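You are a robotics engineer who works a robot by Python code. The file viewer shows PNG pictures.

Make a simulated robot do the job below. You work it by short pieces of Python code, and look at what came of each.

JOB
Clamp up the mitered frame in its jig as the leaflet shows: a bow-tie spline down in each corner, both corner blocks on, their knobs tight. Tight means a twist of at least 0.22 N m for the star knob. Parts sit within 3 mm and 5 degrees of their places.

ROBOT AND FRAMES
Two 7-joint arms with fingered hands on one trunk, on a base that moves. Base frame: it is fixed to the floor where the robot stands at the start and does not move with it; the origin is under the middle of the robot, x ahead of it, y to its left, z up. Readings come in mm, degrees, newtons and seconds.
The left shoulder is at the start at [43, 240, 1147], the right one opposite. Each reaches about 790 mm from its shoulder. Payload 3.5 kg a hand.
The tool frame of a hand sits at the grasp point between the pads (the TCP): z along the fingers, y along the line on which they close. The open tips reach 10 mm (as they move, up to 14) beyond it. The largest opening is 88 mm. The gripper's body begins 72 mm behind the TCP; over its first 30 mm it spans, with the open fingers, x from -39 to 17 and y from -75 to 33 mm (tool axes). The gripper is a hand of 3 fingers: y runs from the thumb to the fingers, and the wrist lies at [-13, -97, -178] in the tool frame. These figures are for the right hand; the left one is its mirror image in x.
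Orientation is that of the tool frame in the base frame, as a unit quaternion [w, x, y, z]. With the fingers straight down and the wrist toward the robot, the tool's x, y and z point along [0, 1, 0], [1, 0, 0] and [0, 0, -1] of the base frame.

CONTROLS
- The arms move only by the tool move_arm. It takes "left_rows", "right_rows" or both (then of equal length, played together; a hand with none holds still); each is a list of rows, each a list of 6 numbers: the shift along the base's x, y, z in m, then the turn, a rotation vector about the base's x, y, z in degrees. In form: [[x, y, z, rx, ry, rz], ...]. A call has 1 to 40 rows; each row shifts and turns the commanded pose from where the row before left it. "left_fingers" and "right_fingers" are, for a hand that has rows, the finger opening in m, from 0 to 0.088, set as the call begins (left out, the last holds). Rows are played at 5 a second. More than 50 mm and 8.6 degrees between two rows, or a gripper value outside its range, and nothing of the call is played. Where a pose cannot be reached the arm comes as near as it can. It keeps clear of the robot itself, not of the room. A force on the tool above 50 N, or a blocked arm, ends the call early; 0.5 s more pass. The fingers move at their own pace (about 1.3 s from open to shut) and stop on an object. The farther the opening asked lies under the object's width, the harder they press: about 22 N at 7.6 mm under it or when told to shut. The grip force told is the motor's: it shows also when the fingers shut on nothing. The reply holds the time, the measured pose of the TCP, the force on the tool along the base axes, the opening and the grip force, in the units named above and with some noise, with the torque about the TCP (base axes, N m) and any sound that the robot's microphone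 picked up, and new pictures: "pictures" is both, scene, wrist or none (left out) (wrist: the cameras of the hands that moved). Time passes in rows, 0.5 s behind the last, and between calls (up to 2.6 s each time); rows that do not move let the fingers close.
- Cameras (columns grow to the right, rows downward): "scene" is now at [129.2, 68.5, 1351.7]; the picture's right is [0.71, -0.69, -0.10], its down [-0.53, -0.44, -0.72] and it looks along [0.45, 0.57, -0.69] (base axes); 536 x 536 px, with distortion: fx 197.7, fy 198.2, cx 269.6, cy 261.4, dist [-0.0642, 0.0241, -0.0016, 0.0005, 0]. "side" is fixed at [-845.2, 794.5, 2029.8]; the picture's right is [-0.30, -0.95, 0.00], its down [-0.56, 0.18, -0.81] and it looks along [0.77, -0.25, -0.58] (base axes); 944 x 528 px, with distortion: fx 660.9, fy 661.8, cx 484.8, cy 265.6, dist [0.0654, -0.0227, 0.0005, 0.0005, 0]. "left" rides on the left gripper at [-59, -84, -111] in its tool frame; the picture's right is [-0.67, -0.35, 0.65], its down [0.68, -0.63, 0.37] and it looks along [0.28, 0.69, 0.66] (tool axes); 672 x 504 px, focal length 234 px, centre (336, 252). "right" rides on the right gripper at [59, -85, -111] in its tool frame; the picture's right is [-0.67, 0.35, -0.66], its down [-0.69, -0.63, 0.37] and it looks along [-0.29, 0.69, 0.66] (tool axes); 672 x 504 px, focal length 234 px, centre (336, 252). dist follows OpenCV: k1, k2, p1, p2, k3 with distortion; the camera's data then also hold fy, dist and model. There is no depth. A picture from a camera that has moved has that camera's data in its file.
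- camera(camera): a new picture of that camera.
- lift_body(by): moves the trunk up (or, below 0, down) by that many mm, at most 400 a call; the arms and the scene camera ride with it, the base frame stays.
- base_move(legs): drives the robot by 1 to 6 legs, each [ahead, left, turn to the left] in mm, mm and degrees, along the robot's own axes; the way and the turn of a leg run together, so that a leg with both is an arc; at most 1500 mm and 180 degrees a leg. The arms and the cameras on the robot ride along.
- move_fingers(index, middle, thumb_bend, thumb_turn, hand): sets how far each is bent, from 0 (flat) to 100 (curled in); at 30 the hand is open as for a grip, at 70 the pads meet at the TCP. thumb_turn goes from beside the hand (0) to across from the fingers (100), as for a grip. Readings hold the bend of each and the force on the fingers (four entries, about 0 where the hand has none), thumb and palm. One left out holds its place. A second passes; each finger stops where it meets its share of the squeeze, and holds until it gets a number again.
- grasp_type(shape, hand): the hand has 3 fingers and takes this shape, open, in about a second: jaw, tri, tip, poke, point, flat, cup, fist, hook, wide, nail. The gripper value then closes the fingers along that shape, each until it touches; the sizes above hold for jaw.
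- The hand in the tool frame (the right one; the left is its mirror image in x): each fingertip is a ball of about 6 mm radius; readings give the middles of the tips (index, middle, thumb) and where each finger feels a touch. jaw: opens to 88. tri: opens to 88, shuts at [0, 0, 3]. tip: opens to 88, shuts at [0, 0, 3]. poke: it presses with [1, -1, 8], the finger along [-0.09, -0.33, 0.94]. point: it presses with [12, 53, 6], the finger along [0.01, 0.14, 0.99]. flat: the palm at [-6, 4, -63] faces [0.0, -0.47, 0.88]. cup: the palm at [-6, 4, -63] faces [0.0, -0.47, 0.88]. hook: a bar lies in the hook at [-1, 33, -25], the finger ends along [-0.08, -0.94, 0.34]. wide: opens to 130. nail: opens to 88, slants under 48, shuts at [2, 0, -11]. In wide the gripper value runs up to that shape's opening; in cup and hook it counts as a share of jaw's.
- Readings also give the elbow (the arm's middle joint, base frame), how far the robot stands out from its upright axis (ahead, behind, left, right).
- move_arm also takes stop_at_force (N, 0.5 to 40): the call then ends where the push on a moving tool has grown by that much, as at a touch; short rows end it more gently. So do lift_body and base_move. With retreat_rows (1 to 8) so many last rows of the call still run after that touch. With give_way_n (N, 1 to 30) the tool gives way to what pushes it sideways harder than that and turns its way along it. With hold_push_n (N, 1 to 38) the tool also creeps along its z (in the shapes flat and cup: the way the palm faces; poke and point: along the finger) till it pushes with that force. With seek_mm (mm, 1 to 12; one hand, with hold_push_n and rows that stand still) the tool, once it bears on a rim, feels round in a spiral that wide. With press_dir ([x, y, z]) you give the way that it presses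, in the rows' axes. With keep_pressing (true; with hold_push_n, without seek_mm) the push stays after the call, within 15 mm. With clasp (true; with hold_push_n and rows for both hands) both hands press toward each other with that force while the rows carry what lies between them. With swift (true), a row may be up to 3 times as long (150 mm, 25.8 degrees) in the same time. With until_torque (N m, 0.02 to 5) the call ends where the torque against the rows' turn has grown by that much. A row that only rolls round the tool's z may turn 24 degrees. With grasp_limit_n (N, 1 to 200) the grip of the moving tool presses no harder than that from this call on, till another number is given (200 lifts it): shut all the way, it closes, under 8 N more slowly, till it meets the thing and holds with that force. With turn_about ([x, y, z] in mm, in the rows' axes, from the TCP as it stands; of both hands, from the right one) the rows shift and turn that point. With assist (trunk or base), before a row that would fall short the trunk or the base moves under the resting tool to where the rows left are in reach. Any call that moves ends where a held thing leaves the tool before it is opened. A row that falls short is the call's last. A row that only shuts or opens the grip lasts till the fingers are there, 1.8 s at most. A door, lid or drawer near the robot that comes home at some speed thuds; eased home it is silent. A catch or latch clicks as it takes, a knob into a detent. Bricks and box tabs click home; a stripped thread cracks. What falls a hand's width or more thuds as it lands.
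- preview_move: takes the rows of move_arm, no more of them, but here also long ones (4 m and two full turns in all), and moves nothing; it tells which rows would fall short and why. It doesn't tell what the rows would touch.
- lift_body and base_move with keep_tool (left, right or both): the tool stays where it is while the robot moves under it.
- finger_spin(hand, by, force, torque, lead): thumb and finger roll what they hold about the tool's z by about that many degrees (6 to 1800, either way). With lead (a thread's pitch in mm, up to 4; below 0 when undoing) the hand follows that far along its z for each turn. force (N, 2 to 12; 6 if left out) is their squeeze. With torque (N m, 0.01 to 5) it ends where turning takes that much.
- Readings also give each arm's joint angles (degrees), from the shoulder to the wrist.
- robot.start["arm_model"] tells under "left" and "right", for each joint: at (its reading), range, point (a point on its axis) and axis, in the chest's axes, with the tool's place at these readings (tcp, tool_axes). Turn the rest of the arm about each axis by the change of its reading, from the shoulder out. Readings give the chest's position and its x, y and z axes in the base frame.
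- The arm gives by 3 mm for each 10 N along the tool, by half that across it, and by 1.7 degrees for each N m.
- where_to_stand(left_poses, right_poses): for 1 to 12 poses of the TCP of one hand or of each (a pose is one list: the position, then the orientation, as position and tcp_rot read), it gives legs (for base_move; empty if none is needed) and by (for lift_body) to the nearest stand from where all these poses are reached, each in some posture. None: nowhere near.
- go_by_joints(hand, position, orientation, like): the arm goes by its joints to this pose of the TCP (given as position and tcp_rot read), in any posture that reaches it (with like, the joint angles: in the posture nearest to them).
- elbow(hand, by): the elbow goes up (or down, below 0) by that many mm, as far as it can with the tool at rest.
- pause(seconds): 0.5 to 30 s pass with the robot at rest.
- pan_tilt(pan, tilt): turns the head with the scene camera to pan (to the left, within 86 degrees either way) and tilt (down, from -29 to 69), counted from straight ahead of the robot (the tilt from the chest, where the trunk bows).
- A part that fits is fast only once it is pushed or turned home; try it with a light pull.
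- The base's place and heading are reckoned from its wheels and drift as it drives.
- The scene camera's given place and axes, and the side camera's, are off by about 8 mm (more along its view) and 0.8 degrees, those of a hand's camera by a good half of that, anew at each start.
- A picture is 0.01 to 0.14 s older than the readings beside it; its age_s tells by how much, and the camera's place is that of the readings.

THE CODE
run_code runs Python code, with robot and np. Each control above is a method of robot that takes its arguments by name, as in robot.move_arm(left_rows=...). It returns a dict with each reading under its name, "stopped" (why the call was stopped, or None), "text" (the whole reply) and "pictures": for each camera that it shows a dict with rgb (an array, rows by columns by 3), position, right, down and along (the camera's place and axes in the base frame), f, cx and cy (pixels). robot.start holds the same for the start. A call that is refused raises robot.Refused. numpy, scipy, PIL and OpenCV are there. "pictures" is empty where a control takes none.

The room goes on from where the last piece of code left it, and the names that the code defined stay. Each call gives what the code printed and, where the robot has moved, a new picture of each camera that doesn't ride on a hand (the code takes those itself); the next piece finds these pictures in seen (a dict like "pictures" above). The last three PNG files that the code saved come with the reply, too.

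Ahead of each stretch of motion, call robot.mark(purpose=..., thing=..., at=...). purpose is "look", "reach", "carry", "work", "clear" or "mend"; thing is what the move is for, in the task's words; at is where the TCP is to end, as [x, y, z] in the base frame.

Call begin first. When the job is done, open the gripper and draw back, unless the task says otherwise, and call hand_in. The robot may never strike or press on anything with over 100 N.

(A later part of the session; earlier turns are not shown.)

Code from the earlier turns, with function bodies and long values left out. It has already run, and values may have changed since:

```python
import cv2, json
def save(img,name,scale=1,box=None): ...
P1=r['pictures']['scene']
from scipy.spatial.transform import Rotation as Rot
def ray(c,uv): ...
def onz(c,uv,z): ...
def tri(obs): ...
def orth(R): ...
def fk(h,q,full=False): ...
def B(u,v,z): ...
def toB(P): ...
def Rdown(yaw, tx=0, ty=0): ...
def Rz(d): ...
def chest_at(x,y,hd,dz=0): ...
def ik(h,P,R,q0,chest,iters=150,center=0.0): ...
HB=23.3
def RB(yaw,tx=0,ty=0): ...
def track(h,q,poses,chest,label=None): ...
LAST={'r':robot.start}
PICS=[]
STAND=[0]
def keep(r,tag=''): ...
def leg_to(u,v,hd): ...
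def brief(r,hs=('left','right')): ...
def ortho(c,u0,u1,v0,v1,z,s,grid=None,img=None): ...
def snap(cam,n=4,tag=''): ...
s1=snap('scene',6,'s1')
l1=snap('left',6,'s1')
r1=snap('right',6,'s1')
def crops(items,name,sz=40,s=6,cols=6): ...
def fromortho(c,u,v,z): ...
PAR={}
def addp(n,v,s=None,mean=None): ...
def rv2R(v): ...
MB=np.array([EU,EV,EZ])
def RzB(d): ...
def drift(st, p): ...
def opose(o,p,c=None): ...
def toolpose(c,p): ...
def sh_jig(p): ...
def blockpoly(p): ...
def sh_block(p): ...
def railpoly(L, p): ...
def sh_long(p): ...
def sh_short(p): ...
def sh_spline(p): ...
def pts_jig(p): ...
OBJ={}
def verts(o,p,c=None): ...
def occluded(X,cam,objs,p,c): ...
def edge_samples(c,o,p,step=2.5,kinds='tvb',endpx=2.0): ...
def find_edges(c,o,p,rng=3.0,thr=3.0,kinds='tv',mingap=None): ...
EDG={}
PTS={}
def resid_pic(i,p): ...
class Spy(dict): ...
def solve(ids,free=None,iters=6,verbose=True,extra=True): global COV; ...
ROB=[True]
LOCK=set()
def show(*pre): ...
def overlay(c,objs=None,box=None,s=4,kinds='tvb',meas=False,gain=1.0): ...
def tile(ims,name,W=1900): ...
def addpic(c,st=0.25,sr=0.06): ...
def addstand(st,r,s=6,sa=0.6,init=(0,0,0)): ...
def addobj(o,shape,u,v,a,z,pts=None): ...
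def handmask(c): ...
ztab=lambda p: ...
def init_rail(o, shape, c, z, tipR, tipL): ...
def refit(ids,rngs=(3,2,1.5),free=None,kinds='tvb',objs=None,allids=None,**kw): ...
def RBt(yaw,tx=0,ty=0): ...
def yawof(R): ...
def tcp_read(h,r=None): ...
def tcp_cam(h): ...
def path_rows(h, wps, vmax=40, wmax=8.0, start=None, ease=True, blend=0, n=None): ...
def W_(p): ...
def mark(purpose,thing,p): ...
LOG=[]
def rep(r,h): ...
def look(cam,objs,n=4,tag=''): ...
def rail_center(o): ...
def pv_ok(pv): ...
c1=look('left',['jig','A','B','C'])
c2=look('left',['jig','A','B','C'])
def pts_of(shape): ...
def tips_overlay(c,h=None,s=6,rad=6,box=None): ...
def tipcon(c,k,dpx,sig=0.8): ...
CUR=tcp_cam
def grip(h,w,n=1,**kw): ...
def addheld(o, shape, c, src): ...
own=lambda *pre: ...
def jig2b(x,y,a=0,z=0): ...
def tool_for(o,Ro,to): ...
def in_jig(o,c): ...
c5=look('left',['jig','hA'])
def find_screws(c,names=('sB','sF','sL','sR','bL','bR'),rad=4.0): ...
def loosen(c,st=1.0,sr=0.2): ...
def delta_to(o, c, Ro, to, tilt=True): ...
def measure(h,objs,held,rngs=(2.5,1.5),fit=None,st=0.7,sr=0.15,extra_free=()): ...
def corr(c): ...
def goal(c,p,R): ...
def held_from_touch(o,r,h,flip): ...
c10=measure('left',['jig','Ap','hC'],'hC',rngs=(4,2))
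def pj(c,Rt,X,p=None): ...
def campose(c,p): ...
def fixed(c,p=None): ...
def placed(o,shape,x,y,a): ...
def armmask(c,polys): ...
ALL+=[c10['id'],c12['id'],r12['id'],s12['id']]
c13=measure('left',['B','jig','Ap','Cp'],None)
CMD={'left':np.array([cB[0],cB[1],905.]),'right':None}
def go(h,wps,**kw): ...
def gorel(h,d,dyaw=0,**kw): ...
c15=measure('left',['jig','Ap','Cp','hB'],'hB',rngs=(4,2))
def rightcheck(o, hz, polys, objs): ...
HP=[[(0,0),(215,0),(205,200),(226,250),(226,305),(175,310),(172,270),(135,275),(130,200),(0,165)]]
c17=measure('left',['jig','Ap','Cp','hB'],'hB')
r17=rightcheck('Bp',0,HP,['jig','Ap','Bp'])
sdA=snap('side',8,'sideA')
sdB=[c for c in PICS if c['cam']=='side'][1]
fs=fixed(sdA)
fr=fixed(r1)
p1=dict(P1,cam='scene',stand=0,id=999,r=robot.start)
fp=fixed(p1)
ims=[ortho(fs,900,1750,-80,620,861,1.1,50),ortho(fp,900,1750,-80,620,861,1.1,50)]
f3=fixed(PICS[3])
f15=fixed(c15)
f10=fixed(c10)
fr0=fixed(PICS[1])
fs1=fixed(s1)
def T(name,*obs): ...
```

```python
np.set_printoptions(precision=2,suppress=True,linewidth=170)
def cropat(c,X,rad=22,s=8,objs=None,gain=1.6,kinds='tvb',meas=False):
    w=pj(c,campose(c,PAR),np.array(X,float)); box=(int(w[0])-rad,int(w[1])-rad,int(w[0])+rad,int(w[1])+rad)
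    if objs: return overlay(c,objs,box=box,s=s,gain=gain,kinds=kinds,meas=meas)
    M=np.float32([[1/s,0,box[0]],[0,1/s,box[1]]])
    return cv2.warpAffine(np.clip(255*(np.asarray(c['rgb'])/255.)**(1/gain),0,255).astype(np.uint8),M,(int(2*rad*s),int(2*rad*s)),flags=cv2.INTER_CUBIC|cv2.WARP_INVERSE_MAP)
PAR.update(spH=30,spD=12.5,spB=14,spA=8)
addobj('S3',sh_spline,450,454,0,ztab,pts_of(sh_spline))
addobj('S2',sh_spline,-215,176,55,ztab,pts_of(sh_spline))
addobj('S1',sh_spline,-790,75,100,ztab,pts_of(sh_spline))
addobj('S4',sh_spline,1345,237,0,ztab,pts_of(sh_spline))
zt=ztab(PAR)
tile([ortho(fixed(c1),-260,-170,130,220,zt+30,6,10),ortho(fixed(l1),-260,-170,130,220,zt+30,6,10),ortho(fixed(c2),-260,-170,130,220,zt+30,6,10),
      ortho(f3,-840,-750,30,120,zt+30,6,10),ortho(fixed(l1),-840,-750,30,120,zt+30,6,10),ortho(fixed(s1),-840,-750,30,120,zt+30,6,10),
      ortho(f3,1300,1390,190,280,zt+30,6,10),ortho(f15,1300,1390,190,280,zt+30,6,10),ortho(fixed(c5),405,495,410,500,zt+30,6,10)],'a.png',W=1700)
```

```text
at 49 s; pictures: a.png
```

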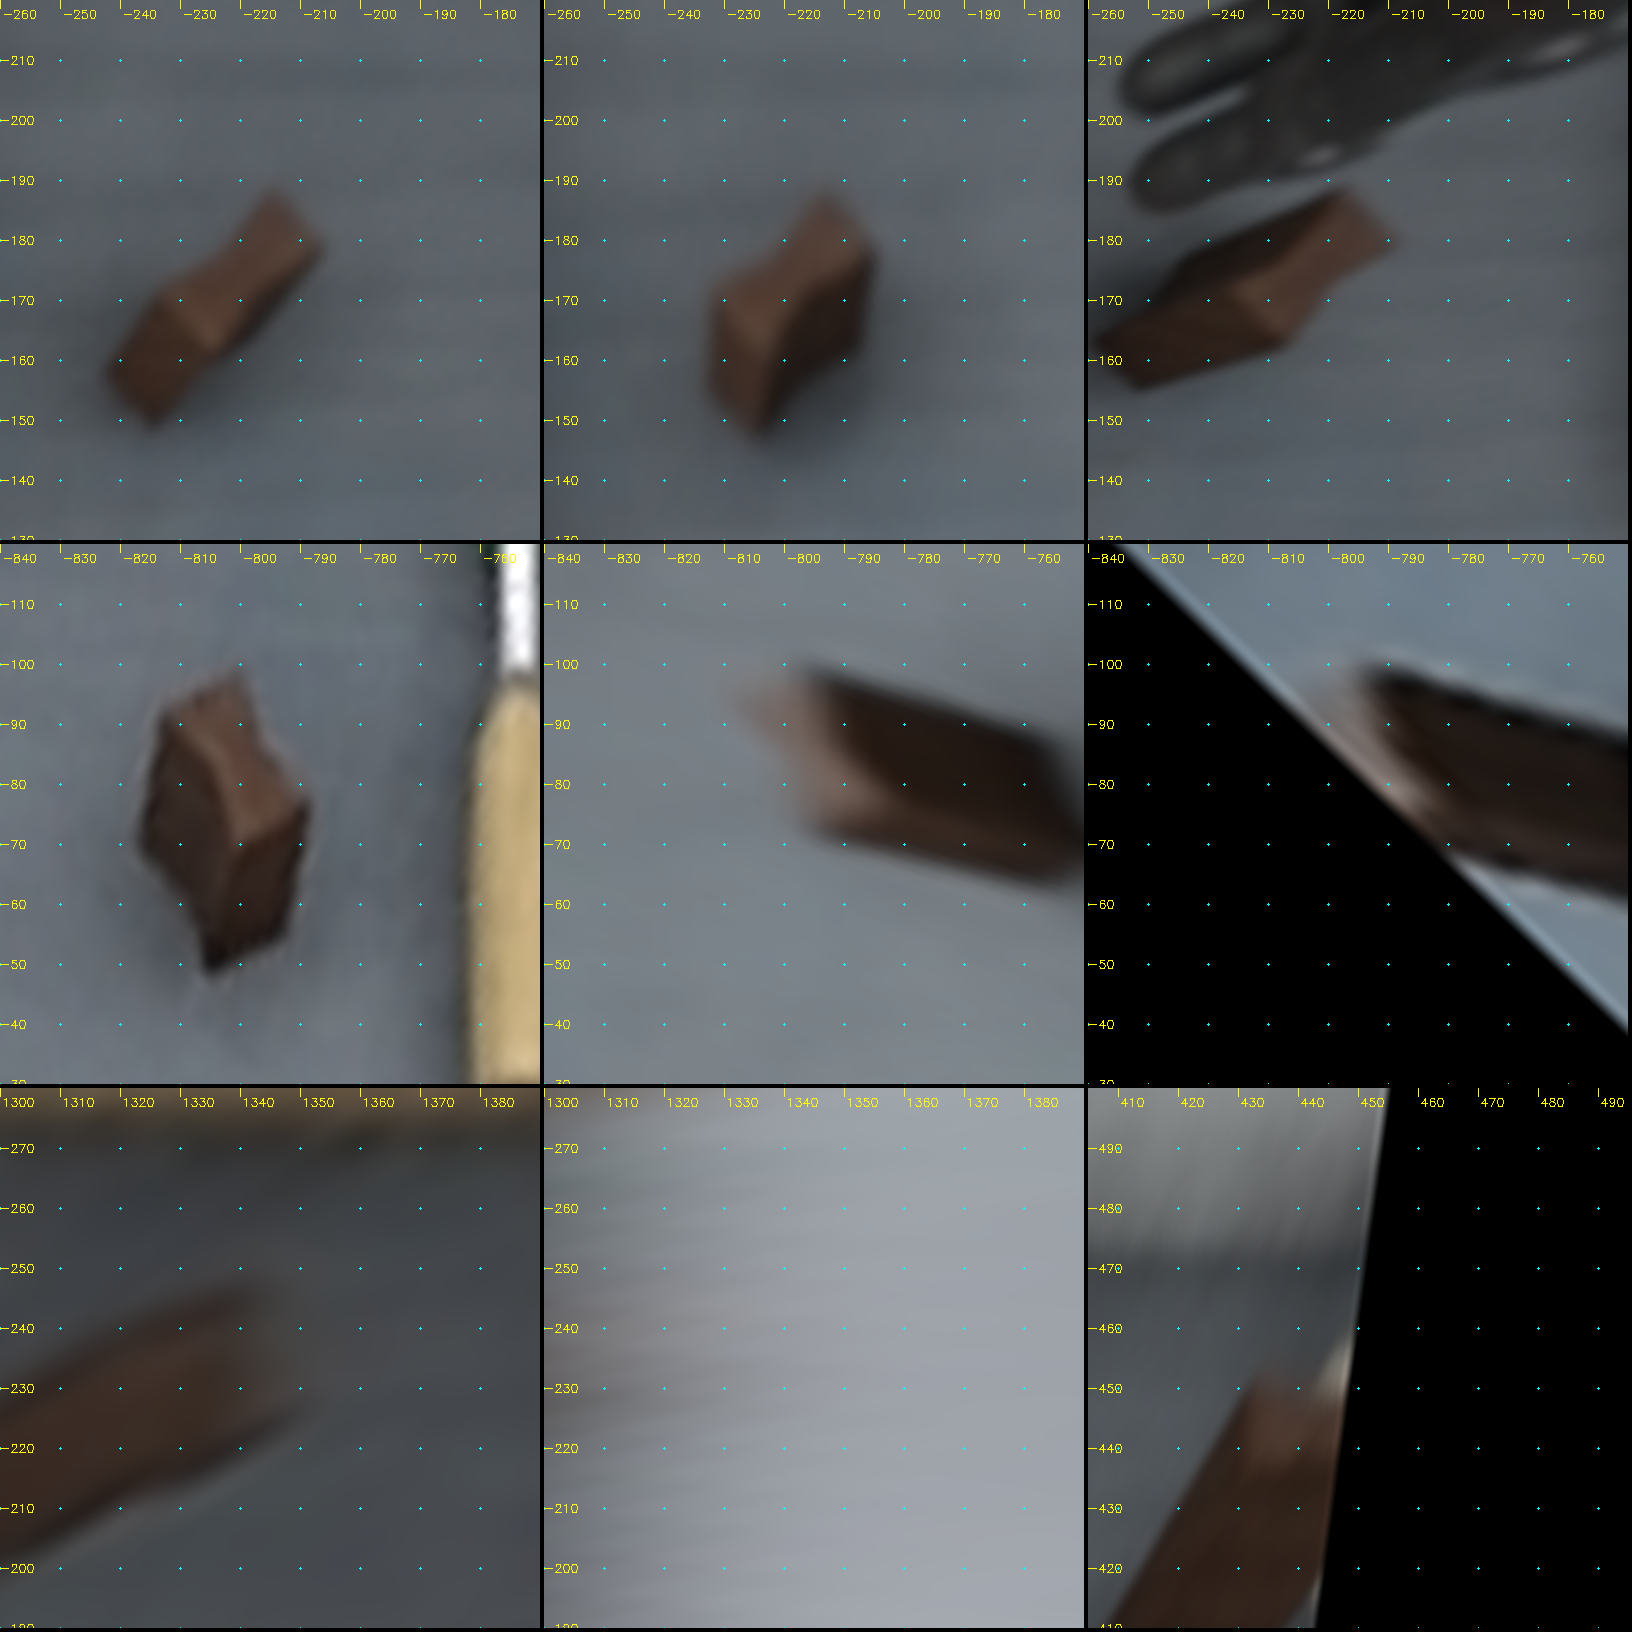

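```python
PAR.update(spH=28,S2_u=-219.5,S2_v=176,S2_a=43,S1_u=-800,S1_v=86,S1_a=117,S4_u=1342,S4_v=236,S4_a=100,S3_u=450,S3_v=454,S3_a=0)
sp={'S2':[c1,l1,c2,s1,PICS[2],PICS[3]],'S1':[PICS[3],l1],'S3':[r1,PICS[3],c5,PICS[1],PICS[2]]}
for o,cs in sp.items():
    for c in cs:
        if o not in c['objs']: c['objs']=c['objs']+[o]
def fitsmall(sp,rngs,free):
    ids=sorted({c['id'] for cs in sp.values() for c in cs})
    for rg in rngs:
        for o,cs in sp.items():
            for c in cs:
                m=c.get('mask'); c['mask']=None; EDG.setdefault(c['id'],{})[o]=find_edges(c,o,PAR,rng=rg,kinds='tvb',thr=2); c['mask']=m
        solve(ids,free=free,iters=4,verbose=False,extra=False)
fitsmall(sp,(3,2,1.5,1.5),own('S1_','S2_','S3_','sp')); show('S','sp')
ims=[]
for o,cs in sp.items():
    for c in cs:
        m=c.get('mask'); c['mask']=None; ims.append(cropat(c,[PAR[o+'_u'],PAR[o+'_v'],875],22,8,[o])); c['mask']=m
tile(ims,'a.png')
```

```text
S3_u 449.73(0.47)  S3_v 451.93(0.68)  S3_a 3.78(3.49)  S2_u -217.98(0.26)  S2_v 177.22(0.23)  S2_a 42.78(0.99)  S1_u -800.08(0.68)  S1_v 86.78(0.52)  S1_a 122.30(4.40)  S4_u 1342.00(0.00)  S4_v 236.00(0.00)  S4_a 100.00(0.00)
spA 7.92(0.95)  spB 14.26(0.43)  spD 12.84(0.23)  spH 26.63(0.30)
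at 49 s; pictures: a.png
```

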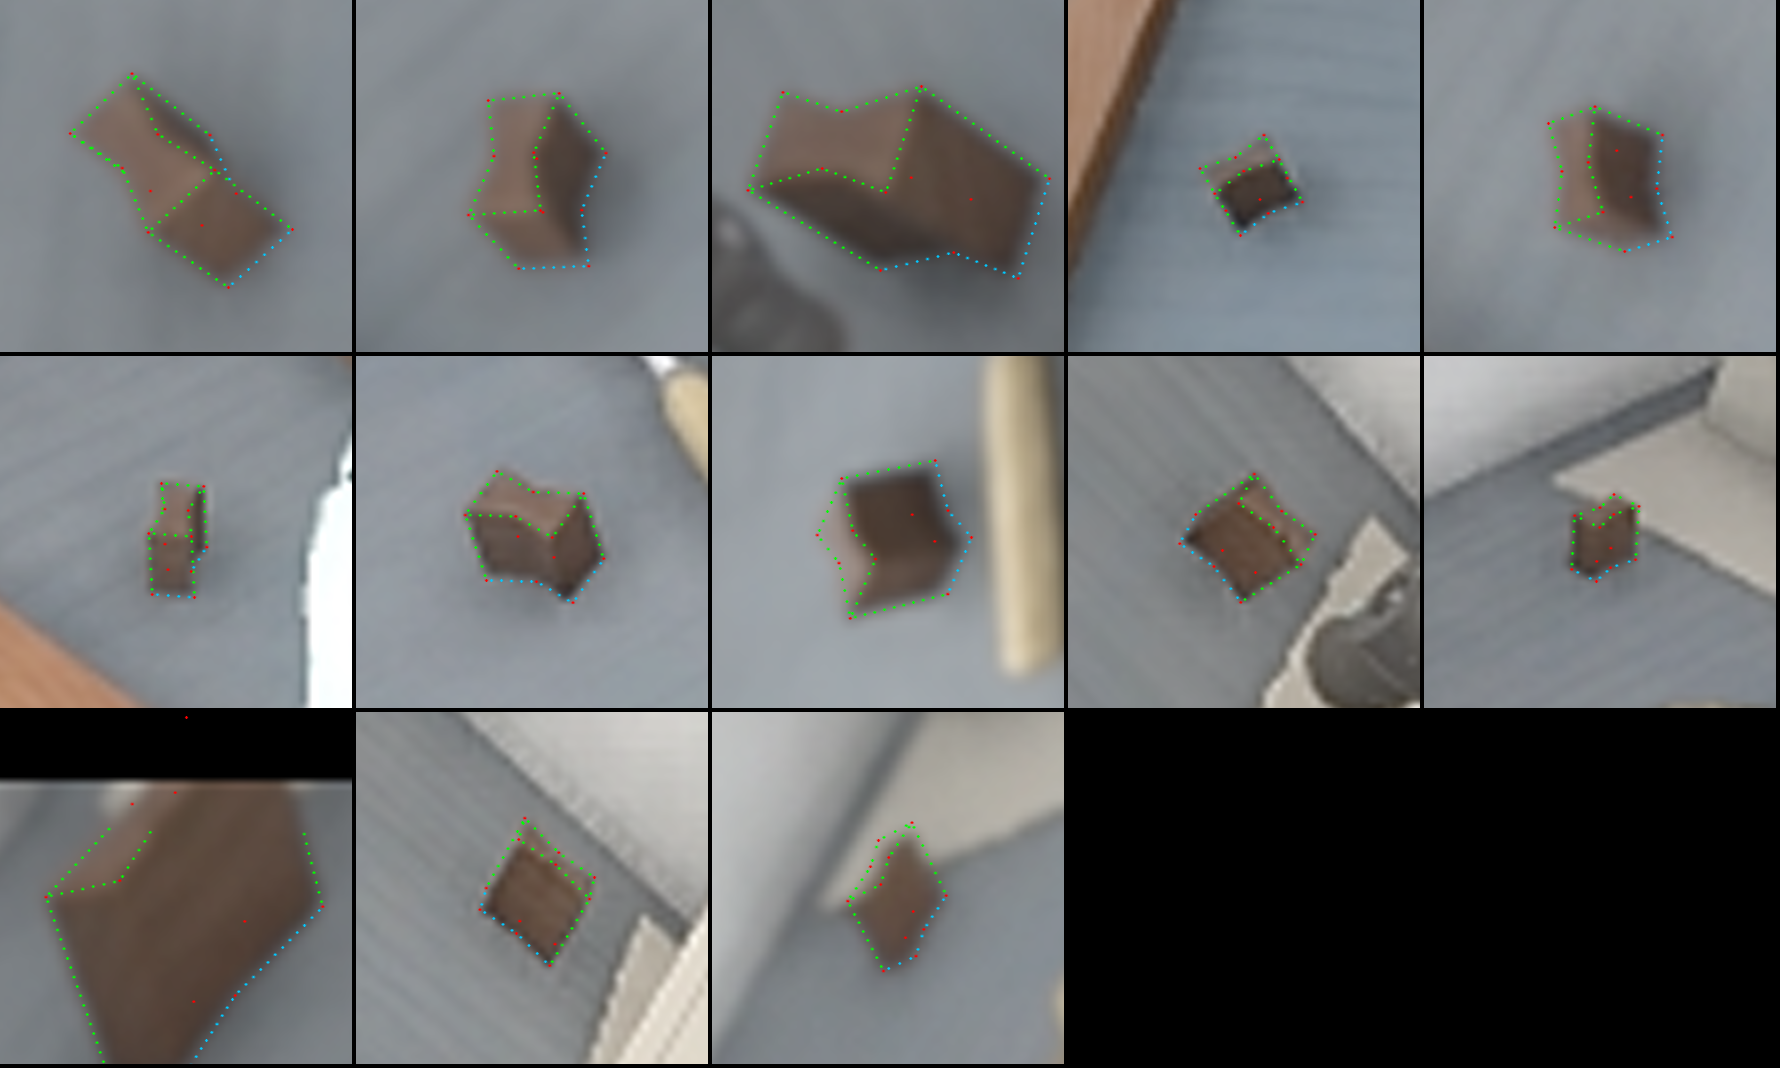

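```python
np.set_printoptions(precision=1,suppress=True,linewidth=170)
for uv in [(772,127),(786,72),(803,5)]:
    d=ray(f3,uv); p=toB(f3['position']); dB=MB@d; print('corner',p+dB*(2176-p[0])/dB[0])
def seg_d(P,a,b):
    a=np.array(a,float);b=np.array(b,float); t=np.clip((P-a)@(b-a)/((b-a)@(b-a)),0,1); return np.linalg.norm(P-a-t[:,None]*(b-a),axis=1)
def rect_d(P,o,e1,e2):
    o,e1,e2=[np.array(x,float) for x in(o,e1,e2)]; s=np.clip((P-o)@e1/(e1@e1),0,1); t=np.clip((P-o)@e2/(e2@e2),0,1); return np.linalg.norm(P-o-s[:,None]*e1-t[:,None]*e2,axis=1)
def box_d(P,lo,hi): return np.linalg.norm(np.maximum(0,np.maximum(np.array(lo)-P,P-np.array(hi))),axis=1)
OBS={'wall':lambda P:545-P[:,1],'blue':lambda P:seg_d(P,(1348,351,930),(1348,351,1040))-14,'yellow':lambda P:seg_d(P,(1437,350,930),(1437,350,1040))-14,
 'sdblock':lambda P:box_d(P,(1287,308,860),(1475,378,935)),
 'leafM':lambda P:rect_d(P,(485,328,861),(425,0,0),(0,150,261))-2,'leafR':lambda P:rect_d(P,(-248,335,861),(424,0,0),(0,153,261))-2,'rwall':lambda P:2020-P[:,0]}
def hand_spheres(h,p,R,w=60):
    s=1 if h=='right' else -1; k=w/2+6
    L=[((5*s,k,3),7),((-9*s,k,3),7),((0,-k,3),8),((5*s,k*.5+26,-22),9),((-10*s,k*.5+26,-22),9),((3*s,24,-58),13),((-13*s,24,-58),13),((0,-k*.5-24,-25),9),((-2*s,-38,-55),14),
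       ((-10*s,-8,-82),24),((-12*s,-45,-108),36),((-13*s,-64,-134),38),((62*s,-92,-119),24),((30*s,-85,-135),14)]
    return np.array([p+R@np.array(x,float) for x,_ in L]),np.array([r for _,r in L])
def clear(h,q,chest,w=60):
    p,R,pts,axs=fk(h,q,True); cp,cR=chest; f=lambda X:toB(cp+cR@X)
    P,r=hand_spheres(h,f(p),MB@cR@R,w); sh,el,wr=f(pts[1]),f(pts[3]),f(pts[5])
    P=np.vstack([P,np.linspace(sh,el,7),np.linspace(el,wr,9)]); r=np.r_[r,[55]*7,np.linspace(52,44,9)]
    out={k:(round(float((fn(P)-r).min())),int((fn(P)-r).argmin())) for k,fn in OBS.items()}
    return {k:v for k,v in out.items() if v[0]<45}
def chestB(u,v,hd,dz=0):
    p=B(u,v,0); return chest_at(p[0],p[1],HB+hd,dz)
COL=np.array([(188,90),(174,135),(143,168),(77,176),(-150,176),(-200,130),(188,-90),(174,-135),(143,-168),(77,-176),(-150,-176),(-200,-130)])
def vmin(hd,gap=30): a=np.radians(hd); return -42-gap-(COL[:,0]*np.cos(a)-COL[:,1]*np.sin(a)).max()
def trk(h,q,poses,stand,w=60):
    chest=chestB(*stand)
    for (P,R) in poses:
        P=B(*P); R=MB.T@R
        p0,r0=fk(h,q); p0=chest[0]+chest[1]@p0; r0=chest[1]@r0
        rv=Rot.from_matrix(R@r0.T).as_rotvec(); worst=0
        for s in np.linspace(0,1,9)[1:]:
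            q,err,mg,el=ik(h,p0+(P-p0)*s,Rot.from_rotvec(rv*s).as_matrix()@r0,q,chest,iters=20); worst=max(worst,err)
        print('  ',h,toB(P).round(0),'yaw %.0f err %.0f/%.0f mg %.0f'%(yawof(MB@R),err,worst,mg),q.round(0).astype(int),'el',toB(el).round(0).astype(int),clear(h,q,chest,w))
    return q
qR=np.array(LAST['r']['right_joint angles']); qL=np.array(LAST['r']['left_joint angles'])
print('lean test',RBt(0,0,15)[:,2])
qRf=np.array([50,60,-30,105,75,-90*-1*-1,60.])
for st in [(1000,vmin(25),25),(950,vmin(35),35),(1030,vmin(35),35)]:
    print(st)
    for ty in (0,-15,-25):
        trk('right',qR,[((1290,481,873),RBt(0,0,ty))],st)
```

```text
corner [2176.   536.7  597.6]
corner [2176.   543.3  879. ]
corner [2176.   551.5 1185.2]
lean test [-0.3  0.  -1. ]
(1000, np.float64(-286.7510202793715), 25)
   right [1290.  481.  873.] yaw 0 err 0/0 mg 12 [  62   81  -73   62 -109   42 -160] el [1364  119 1142] {'wall': (11, 3), 'blue': (-15, 28), 'sdblock': (38, 10)}
   right [1290.  481.  873.] yaw 0 err 0/0 mg 21 [  68   78  -79   66 -132   53 -151] el [1347  130 1147] {'wall': (11, 3), 'blue': (22, 27), 'sdblock': (39, 10)}
   right [1290.  481.  873.] yaw 0 err 0/0 mg 25 [  77   75  -94   67 -139   58 -146] el [1326  143 1160] {'wall': (11, 3), 'sdblock': (42, 10)}
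(950, np.float64(-291.9652746136758), 35)
   right [1290.  481.  873.] yaw 0 err 3/3 mg 0 [  39   95  -64   62  -83   32 -172] el [1310  121 1166] {'wall': (11, 3), 'blue': (-8, 28), 'sdblock': (38, 10)}
   right [1290.  481.  873.] yaw 0 err 0/0 mg 19 [  45   95  -67   68 -119   41 -153] el [1302  127 1168] {'wall': (11, 3), 'blue': (30, 28), 'sdblock': (39, 10)}
   right [1290.  481.  873.] yaw 0 err 0/0 mg 22 [  46   92  -66   70 -137   52 -150] el [1296  133 1160] {'wall': (11, 3), 'sdblock': (42, 10)}
(1030, np.float64(-291.9652746136758), 35)
   right [1290.  481.  873.] yaw 0 err 0/0 mg 22 [  45   93  -63   72 -110   38 -150] el [1378  131 1163] {'wall': (11, 3), 'blue': (-15, 28), 'sdblock': (38, 10)}
   right [1290.  481.  873.] yaw 0 err 0/0 mg 26 [  48   90  -62   75 -136   55 -146] el [1366  141 1154] {'wall': (11, 3), 'blue': (18, 27), 'sdblock': (39, 10)}
   right [1290.  481.  873.] yaw 0 err 0/0 mg 19 [  58   88  -75   76 -145   63 -144] el [1348  153 1159] {'wall': (11, 3), 'blue': (39, 27), 'sdblock': (42, 10)}
at 49 s; pictures: none, as the robot has not moved
```

```python
np.set_printoptions(precision=2,suppress=True,linewidth=170)
R_,p_=CUR('left')
mark('clear','short rail of the frame',(170,205,975))
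r=grip('left',60)
r=go('left',[(p_+[0,0,42],None,25),((170,205,975),RBt(-80))],blend=0.9,vmax=44)
rF=look('right',['jig','Ap','Bp','Cp']); sF=look('scene',['jig','Ap','Bp','Cp']); lF=look('left',['jig','Ap','Bp','Cp'])
save(rF['rgb'],'a.png',2)
```

```text
t 50.4 left p [296.6 156.6 890.6] yaw -90.93 zax [0.01 0.01] | cam [297.7 156.4 890.4] -91.02 | F [-0.6 -0.4 -0.1] T [ 0.01 -0.   -0.02] w 62.4 g 0.0 q [ 76  -1 -53  66  89 -77   0] stopped None
  >> left_mean force: [-0.17, 0.06, -0.13]
  >> right_mean force: [0.12, 0.19, 0.09]
  >> left joints allow a turn about the tool's z of: [30.0, -90.0]
  tips [[-4.8, 36.1, 3.4], [9.6, 36.1, 3.6], [-0.5, -36.9, 3.0]] ff [0.1, 0.0, 0.1, 0.1, 0.0, 0.0]
t 52.1 left p [171.  204.9 971.6] yaw -80.06 zax [0.01 0.  ] | cam [169.9 205.4 972.1] -80.16 | F [-0.3  0.7  0.1] T [ 0.02  0.04 -0.06] w 62.6 g 0.0 q [ 75  21 -46  88  99 -89  16] stopped None
  >> left joints allow a turn about the tool's z of: [80.0, -130.0]
   cam - cmd [-0.8 -1.8 -3.9]
at 52 s; pictures: scene, side, a.png
```

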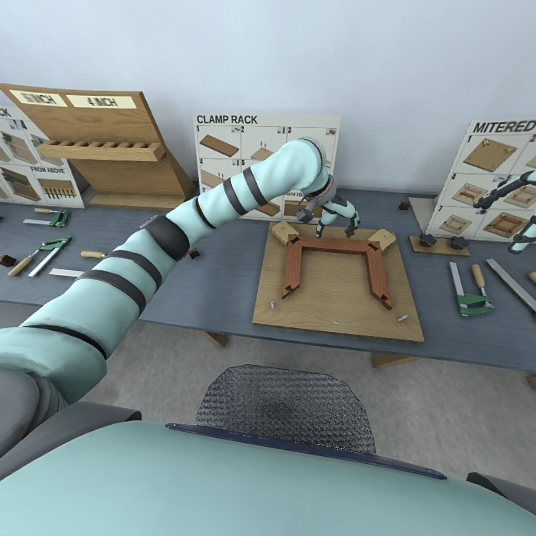

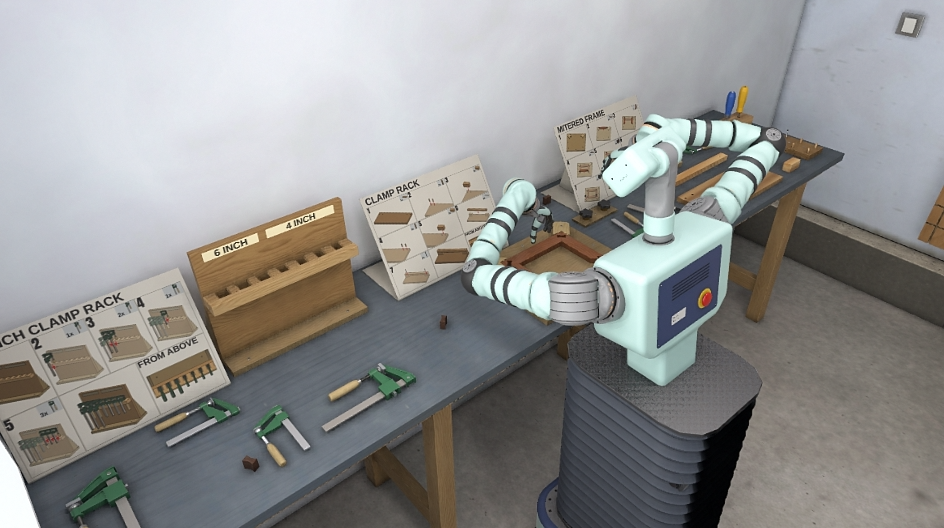

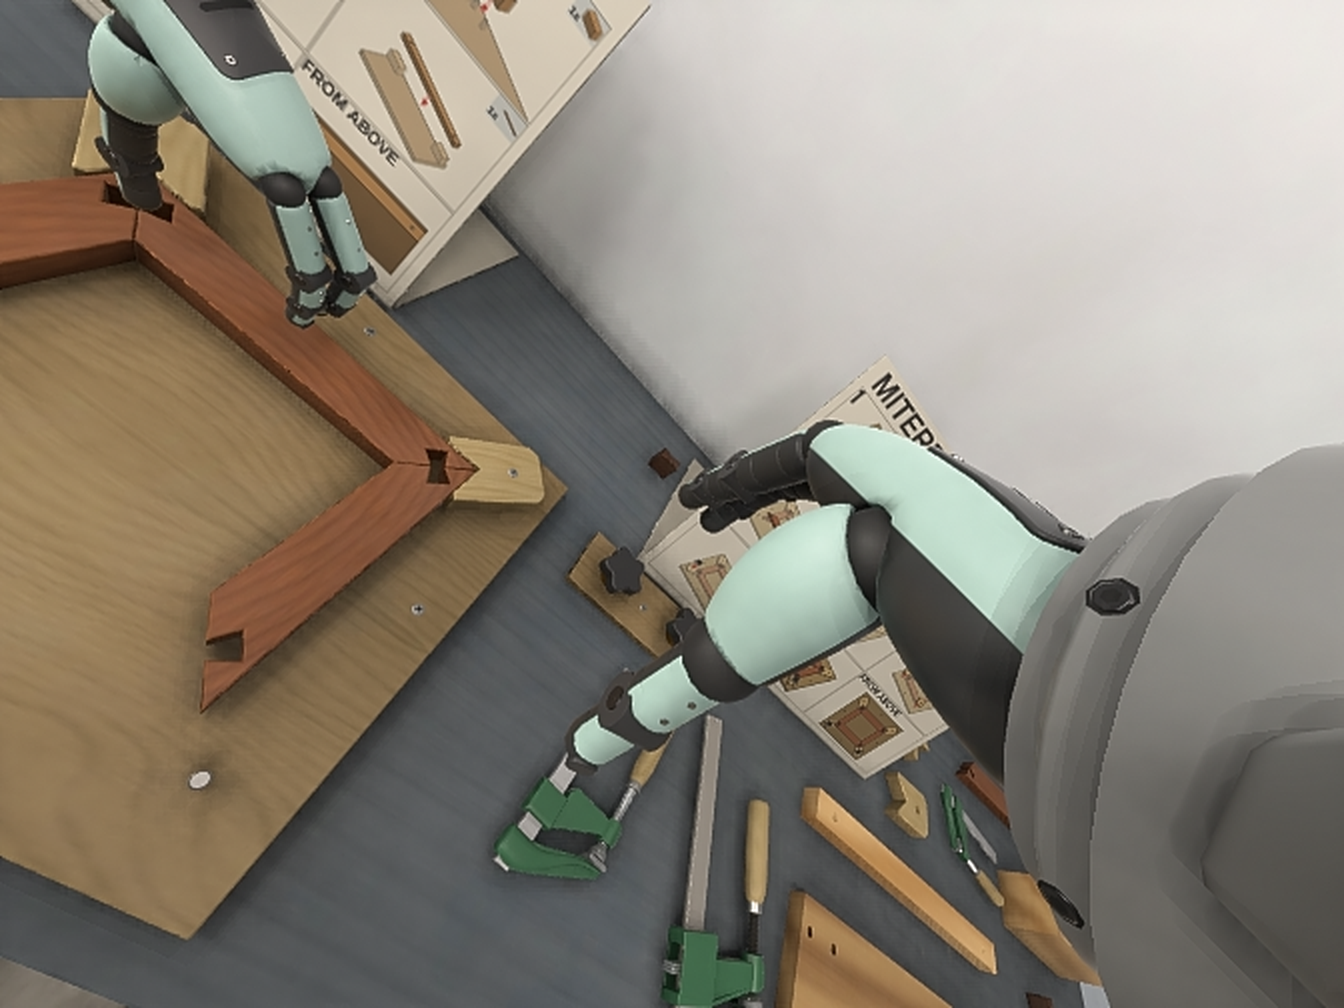

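```python
armmask(rF,[[(40,0),(150,0),(170,80),(192,140),(160,168),(138,160),(125,100),(90,70),(88,110),(55,105),(45,70)]])
armmask(sF,[[(170,230),(250,150),(330,135),(340,190),(364,210),(360,240),(312,242),(295,222),(240,215),(200,250)]])
for c in(rF,sF,lF): loosen(c,0.7,0.12); PTS[c['id']]={'jig':find_screws(c)}
PTS[rF['id']]['jig']['tR']=np.array([199.8,779])/2-0.25
ALL+=[rF['id'],sF['id'],lF['id']]
for i in ALL:
    for o in('S1','S2','S3'): EDG.get(i,{}).pop(o,None)
    PICS[i]['objs']=[o for o in PICS[i]['objs'] if o[0]!='S']
refit([rF['id'],sF['id'],lF['id']],(2,1.5),allids=ALL)
for o in('Ap','Bp','Cp'): print(o,in_jig(o,rF))
show('j','a','b','t','z','rL','rS','rW','rT','sl')
def drive(u,v,hd,st,via=None,**kw):
    # u,v,hd in true bench terms; allow for the drift known so far
    D,d=drift(STAND[0],PAR); da=PAR.get('st%d_a'%STAND[0],0); legs=[]; r0=LAST['r']; keepr=dict(r0)
    for (uu,vv,hh) in (via or [])+[(u,v,hd)]:
        p=D.T@(np.array([uu,vv,0.])-d); legs.append(leg_to(p[0],p[1],hh-da)); w=B(p[0],p[1],0)
        LAST['r']=dict(keepr,**{'robot x, y, heading':[w[0],w[1],HB+hh-da]})
    LAST['r']=r0; print('legs',np.round(legs,1).tolist())
    r=robot.base_move(legs=legs,**kw); p=toB(list(r['robot x, y, heading'][:2])+[0.]); q=D@p+d-p
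    STAND[0]=st; addstand(st,r,15,1.0,(q[0],q[1],da)); keep(r); LOG.append(r); brief(r,()); CMD['left']=CMD['right']=None
    return r
mark('reach','bow-tie spline',(1342,236,885))
r=drive(1245,-290,0,2)
s20=look('scene',['S4']); l20=look('left',['S4']); r20=look('right',['S4'])
save(s20['rgb'],'a.png',2.5); save(l20['rgb'],'b.png',2); save(r20['rgb'],'c.png',2)
```

```text
rms {0: (337, 0.1), 1: (114, 0.13), 2: (486, 0.17), 8: (302, 0.09), 9: (450, 0.23), 10: (296, 0.11), 11: (633, 0.19), 12: (626, 0.17), 15: (530, 0.17), 17: (435, 0.23), 21: (157, 0.21), 22: (498, 0.13), 23: (273, 0.11), 29: (514, 0.27), 30: (531, 0.12), 31: (206, 0.12), 41: (512, 0.21), 42: (311, 0.15), 43: (712, 0.21)}
Ap pos [  0.43 100.05   0.  ] yaw 0.02 tilt [0. 0.]
Bp pos [129.98  -0.2    0.  ] yaw -90.63 tilt [0. 0.]
Cp pos [-130.2    -0.05    0.  ] yaw 89.68 tilt [0. 0.]
jW 390.14(0.28)  jD 329.58(0.27)  jT 16.36(0.14)  jI 24.51(0.12)  jig_u 187.35(0.37)  jig_v 159.63(0.49)  jig_a -0.20(0.06)
aX 130.62(0.13)  aY 100.62(0.15)
bH 19.30(0.10)  bW 52.01(0.11)  bN 20.46(0.19)  bL 53.79(0.16)  bC 7.98(0.25)  bS 27.98(0.18)
tX 150.46(0.35)  tY 119.79(0.33)  tH 27.87(0.94)
zj 877.13(0.54)
rL 260.15(0.25)
rS 200.35(0.21)
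rW 40.02(0.05)
rT 17.22(0.08)
slP 28.28(0.07)  slA 9.66(0.17)  slB 15.50(0.22)  slD 13.26(0.07)
legs [[-9.8, -1165.1, -0.3]]
t 58.1 stopped None base [657.1, -1031.8, 27.3] [1258.5  -257.71]
at 58 s; pictures: scene, side, a.png, b.png, c.png
```

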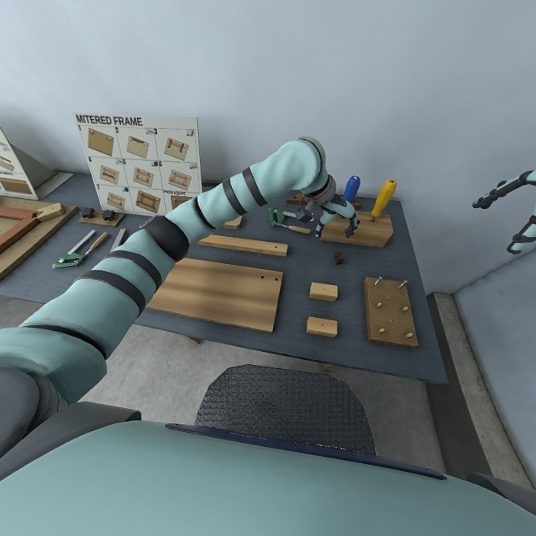

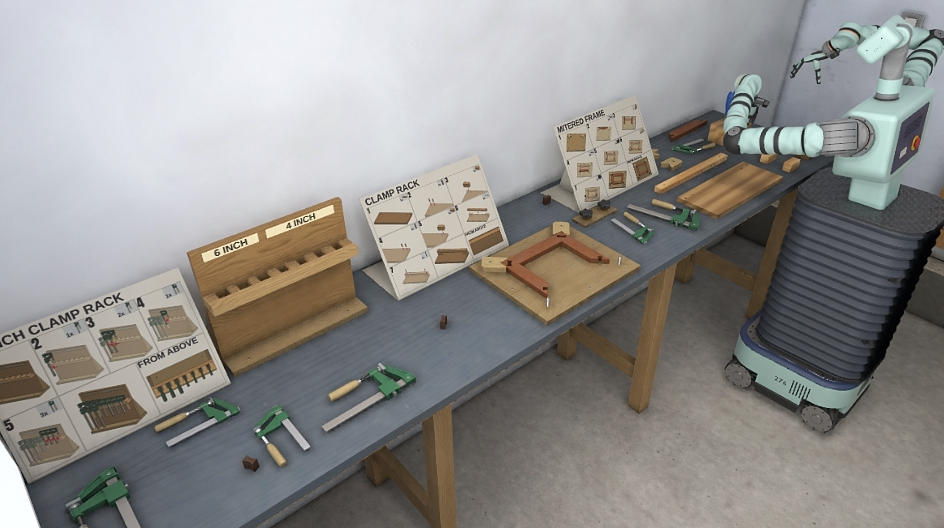

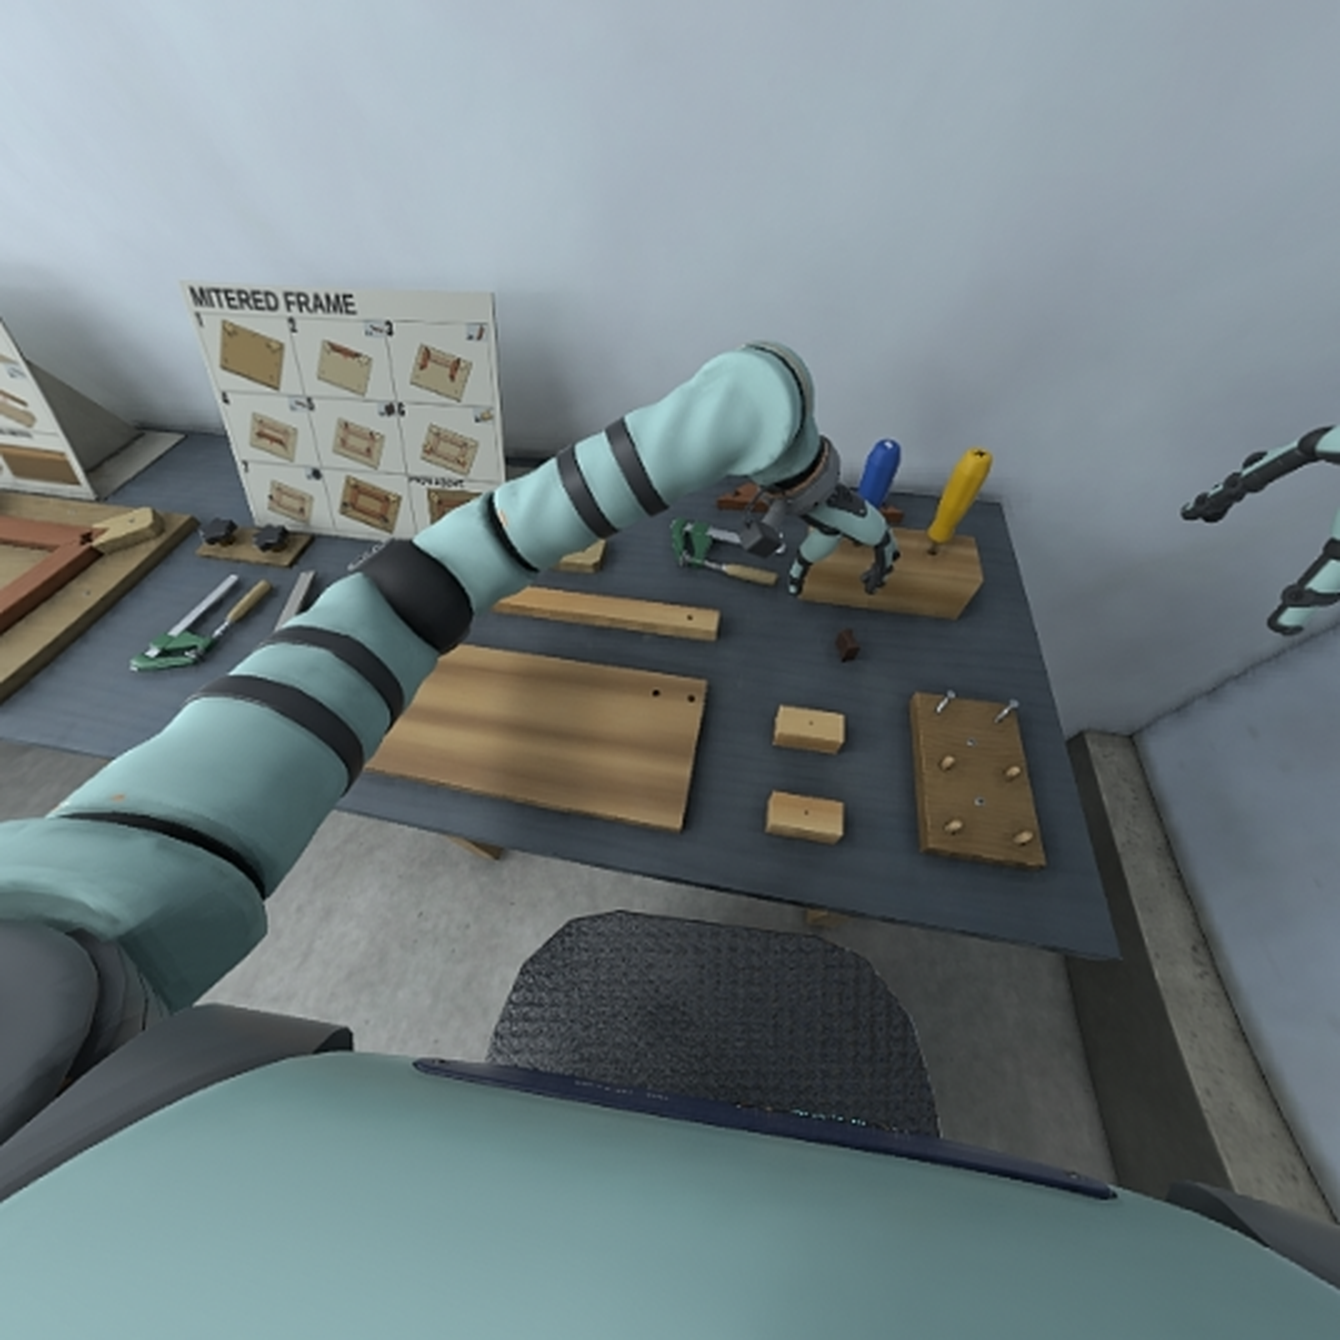

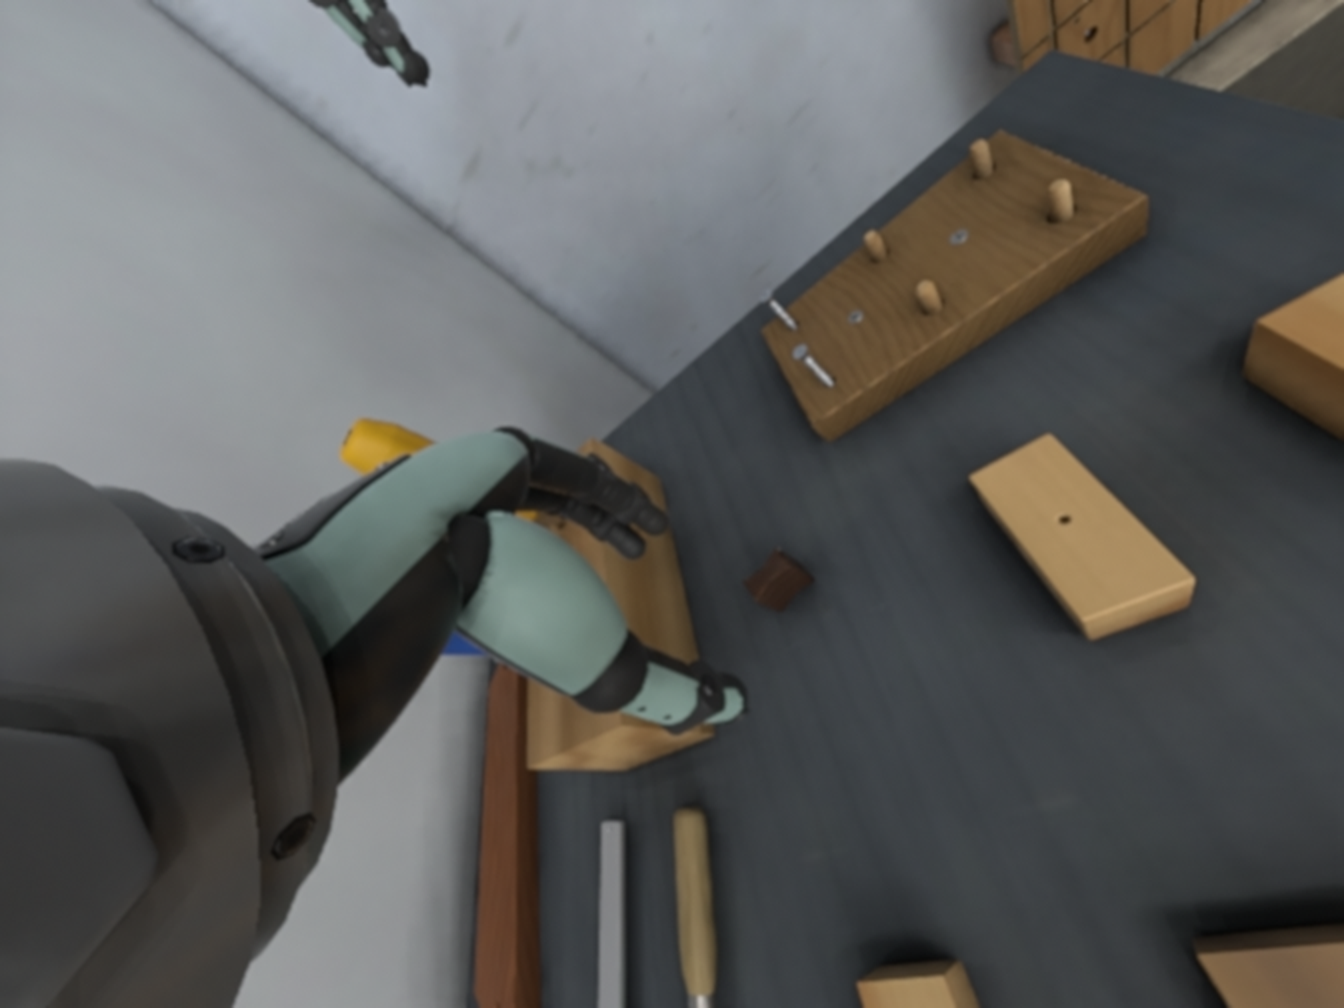

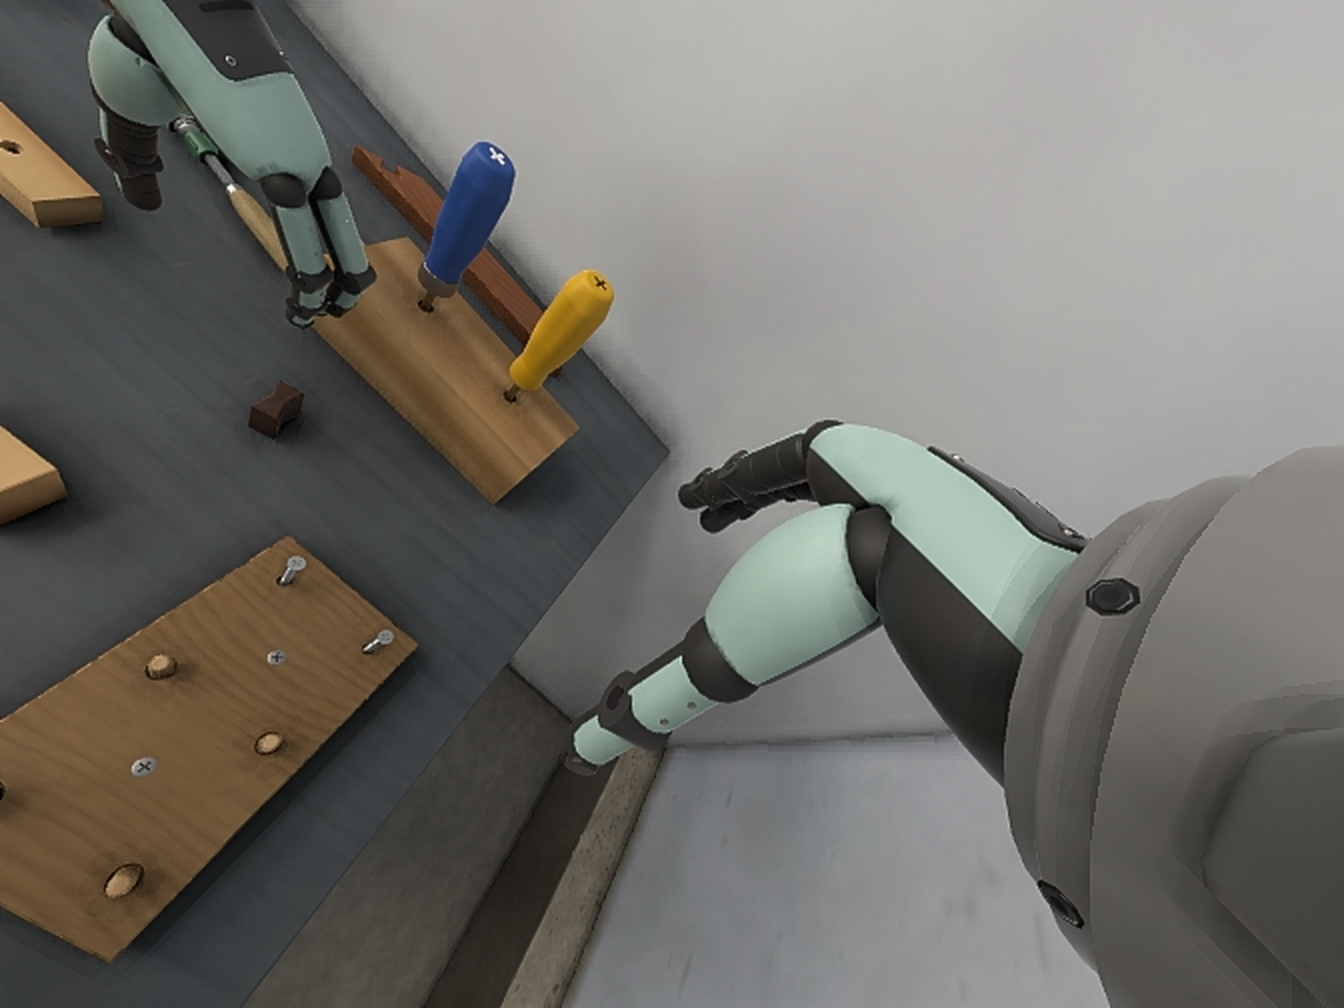

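```python
ENV={}
def envpt(k,X):
    ENV[k]=1
    for a,v in zip('xyz',X): addp('e_%s_%s'%(k,a),v,30)
def pts_env(p): 
    class L(dict):
        def __missing__(s,k): return (p['e_%s_x'%k],p['e_%s_y'%k],p['e_%s_z'%k])
    return L()
OBJ['env']=dict(shape=lambda p:[],z=lambda p:0.,pts=pts_env); addp('env_u',0);addp('env_v',0);addp('env_a',0); LOCK|={'env_u','env_v','env_a'}
for k,X in dict(Blue=(1348,352,1052),Yel=(1437,350,1052),LTL=(487,479,1122),LTR=(911,475,1120),LBR=(908,329,862),TFR=(1570,-42,861),TBR=(1570,539,861)).items(): envpt(k,X)
def envobs(c,d): PTS.setdefault(c['id'],{})['env']={k:np.array(v,float) for k,v in d.items()}
envobs(PICS[3],dict(Blue=(732.3,91.8),Yel=(745,86.2),LTL=(554,127),LTR=(636.5,96),LBR=(658,174)))
envobs(sdA,dict(TFR=(640+1227/6-.4,70+502/6-.4),TBR=(640+441/6-.4,70+239/6-.4))); sdA['objs']=[]
envobs(PICS[1],dict(LTR=(446.5,126),LBR=(384,202)))
envobs(r1,dict(LTL=(443,179),LBR=(433,388.5)))
envobs(c15,dict(Blue=(438/2.5,261/2.5),Yel=(448/2.5,250/2.5),TFR=(683/2.5,142/2.5)))
h=lambda x,y,s:(x/s-.5+.5/s,y/s-.5+.5/s)
envobs(s20,dict(Blue=h(888,442,2.5),Yel=h(980,452,2.5),LTL=h(181,281,2.5),LTR=h(494,292,2.5),TFR=h(1120,958,2.5),TBR=h(1001,501,2.5)))
envobs(r20,dict(Blue=h(497,156,2),Yel=h(600,283,2),TBR=h(669,452,2)))
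envobs(l20,dict(TFR=h(1053,51,2)))
for c in(s20,l20,r20): loosen(c,0.7,0.1)
EDG[c15['id']].pop('hB',None)
ids=[1,3,r1['id'],c15['id'],sdA['id'],s20['id'],l20['id'],r20['id']]
for i in ids:
    for o in('S1','S2','S3'): EDG.get(i,{}).pop(o,None)
ROB[0]=False; solve(ids,free=own('e_','st2_'),extra=False); ROB[0]=True; solve(ids,free=own('e_','st2_'),extra=False); show('st2','e_')
addobj('D',sh_long,1298,462.5,180,ztab,pts_of(sh_long))
s20['objs']=['jig','Ap','Bp','D','S4']; l20['objs']=['S4','D']; r20['objs']=['S4','D']
tile([overlay(s20,['jig','Ap','Bp'],s=6),overlay(s20,['D','S4'],s=6),overlay(l20,s=4),overlay(r20,s=4)],'a.png')
```

```text
rms {1: (118, 0.14), 3: (325, 0.08), 10: (300, 0.11), 34: (121, 0.2), 40: (4, 0.23), 45: (12, 0.89), 46: (2, 0.43), 47: (6, 0.68)}
rms {1: (118, 0.13), 3: (325, 0.08), 10: (300, 0.11), 34: (121, 0.2), 40: (4, 0.19), 45: (12, 0.66), 46: (2, 0.19), 47: (6, 0.09)}
st2_u -0.88(4.39)  st2_v 5.20(1.70)  st2_a -0.07(0.28)
e_Blue_x 1347.78(2.84)  e_Blue_y 349.63(1.82)  e_Blue_z 1052.08(0.98)  e_Yel_x 1433.63(2.91)  e_Yel_y 348.61(1.93)  e_Yel_z 1052.72(1.12)  e_LTL_x 488.39(1.81)  e_LTL_y 475.75(3.50)  e_LTL_z 1122.45(1.09)  e_LTR_x 908.26(2.51)  e_LTR_y 471.88(3.06)  e_LTR_z 1118.42(1.53)  e_LBR_x 909.63(5.97)  e_LBR_y 331.09(4.05)  e_LBR_z 864.01(3.78)  e_TFR_x 1583.07(4.08)  e_TFR_y -34.83(1.93)  e_TFR_z 855.07(1.38)  e_TBR_x 1581.86(3.94)  e_TBR_y 543.03(3.87)  e_TBR_z 856.79(3.09)
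at 58 s; pictures: a.png
```

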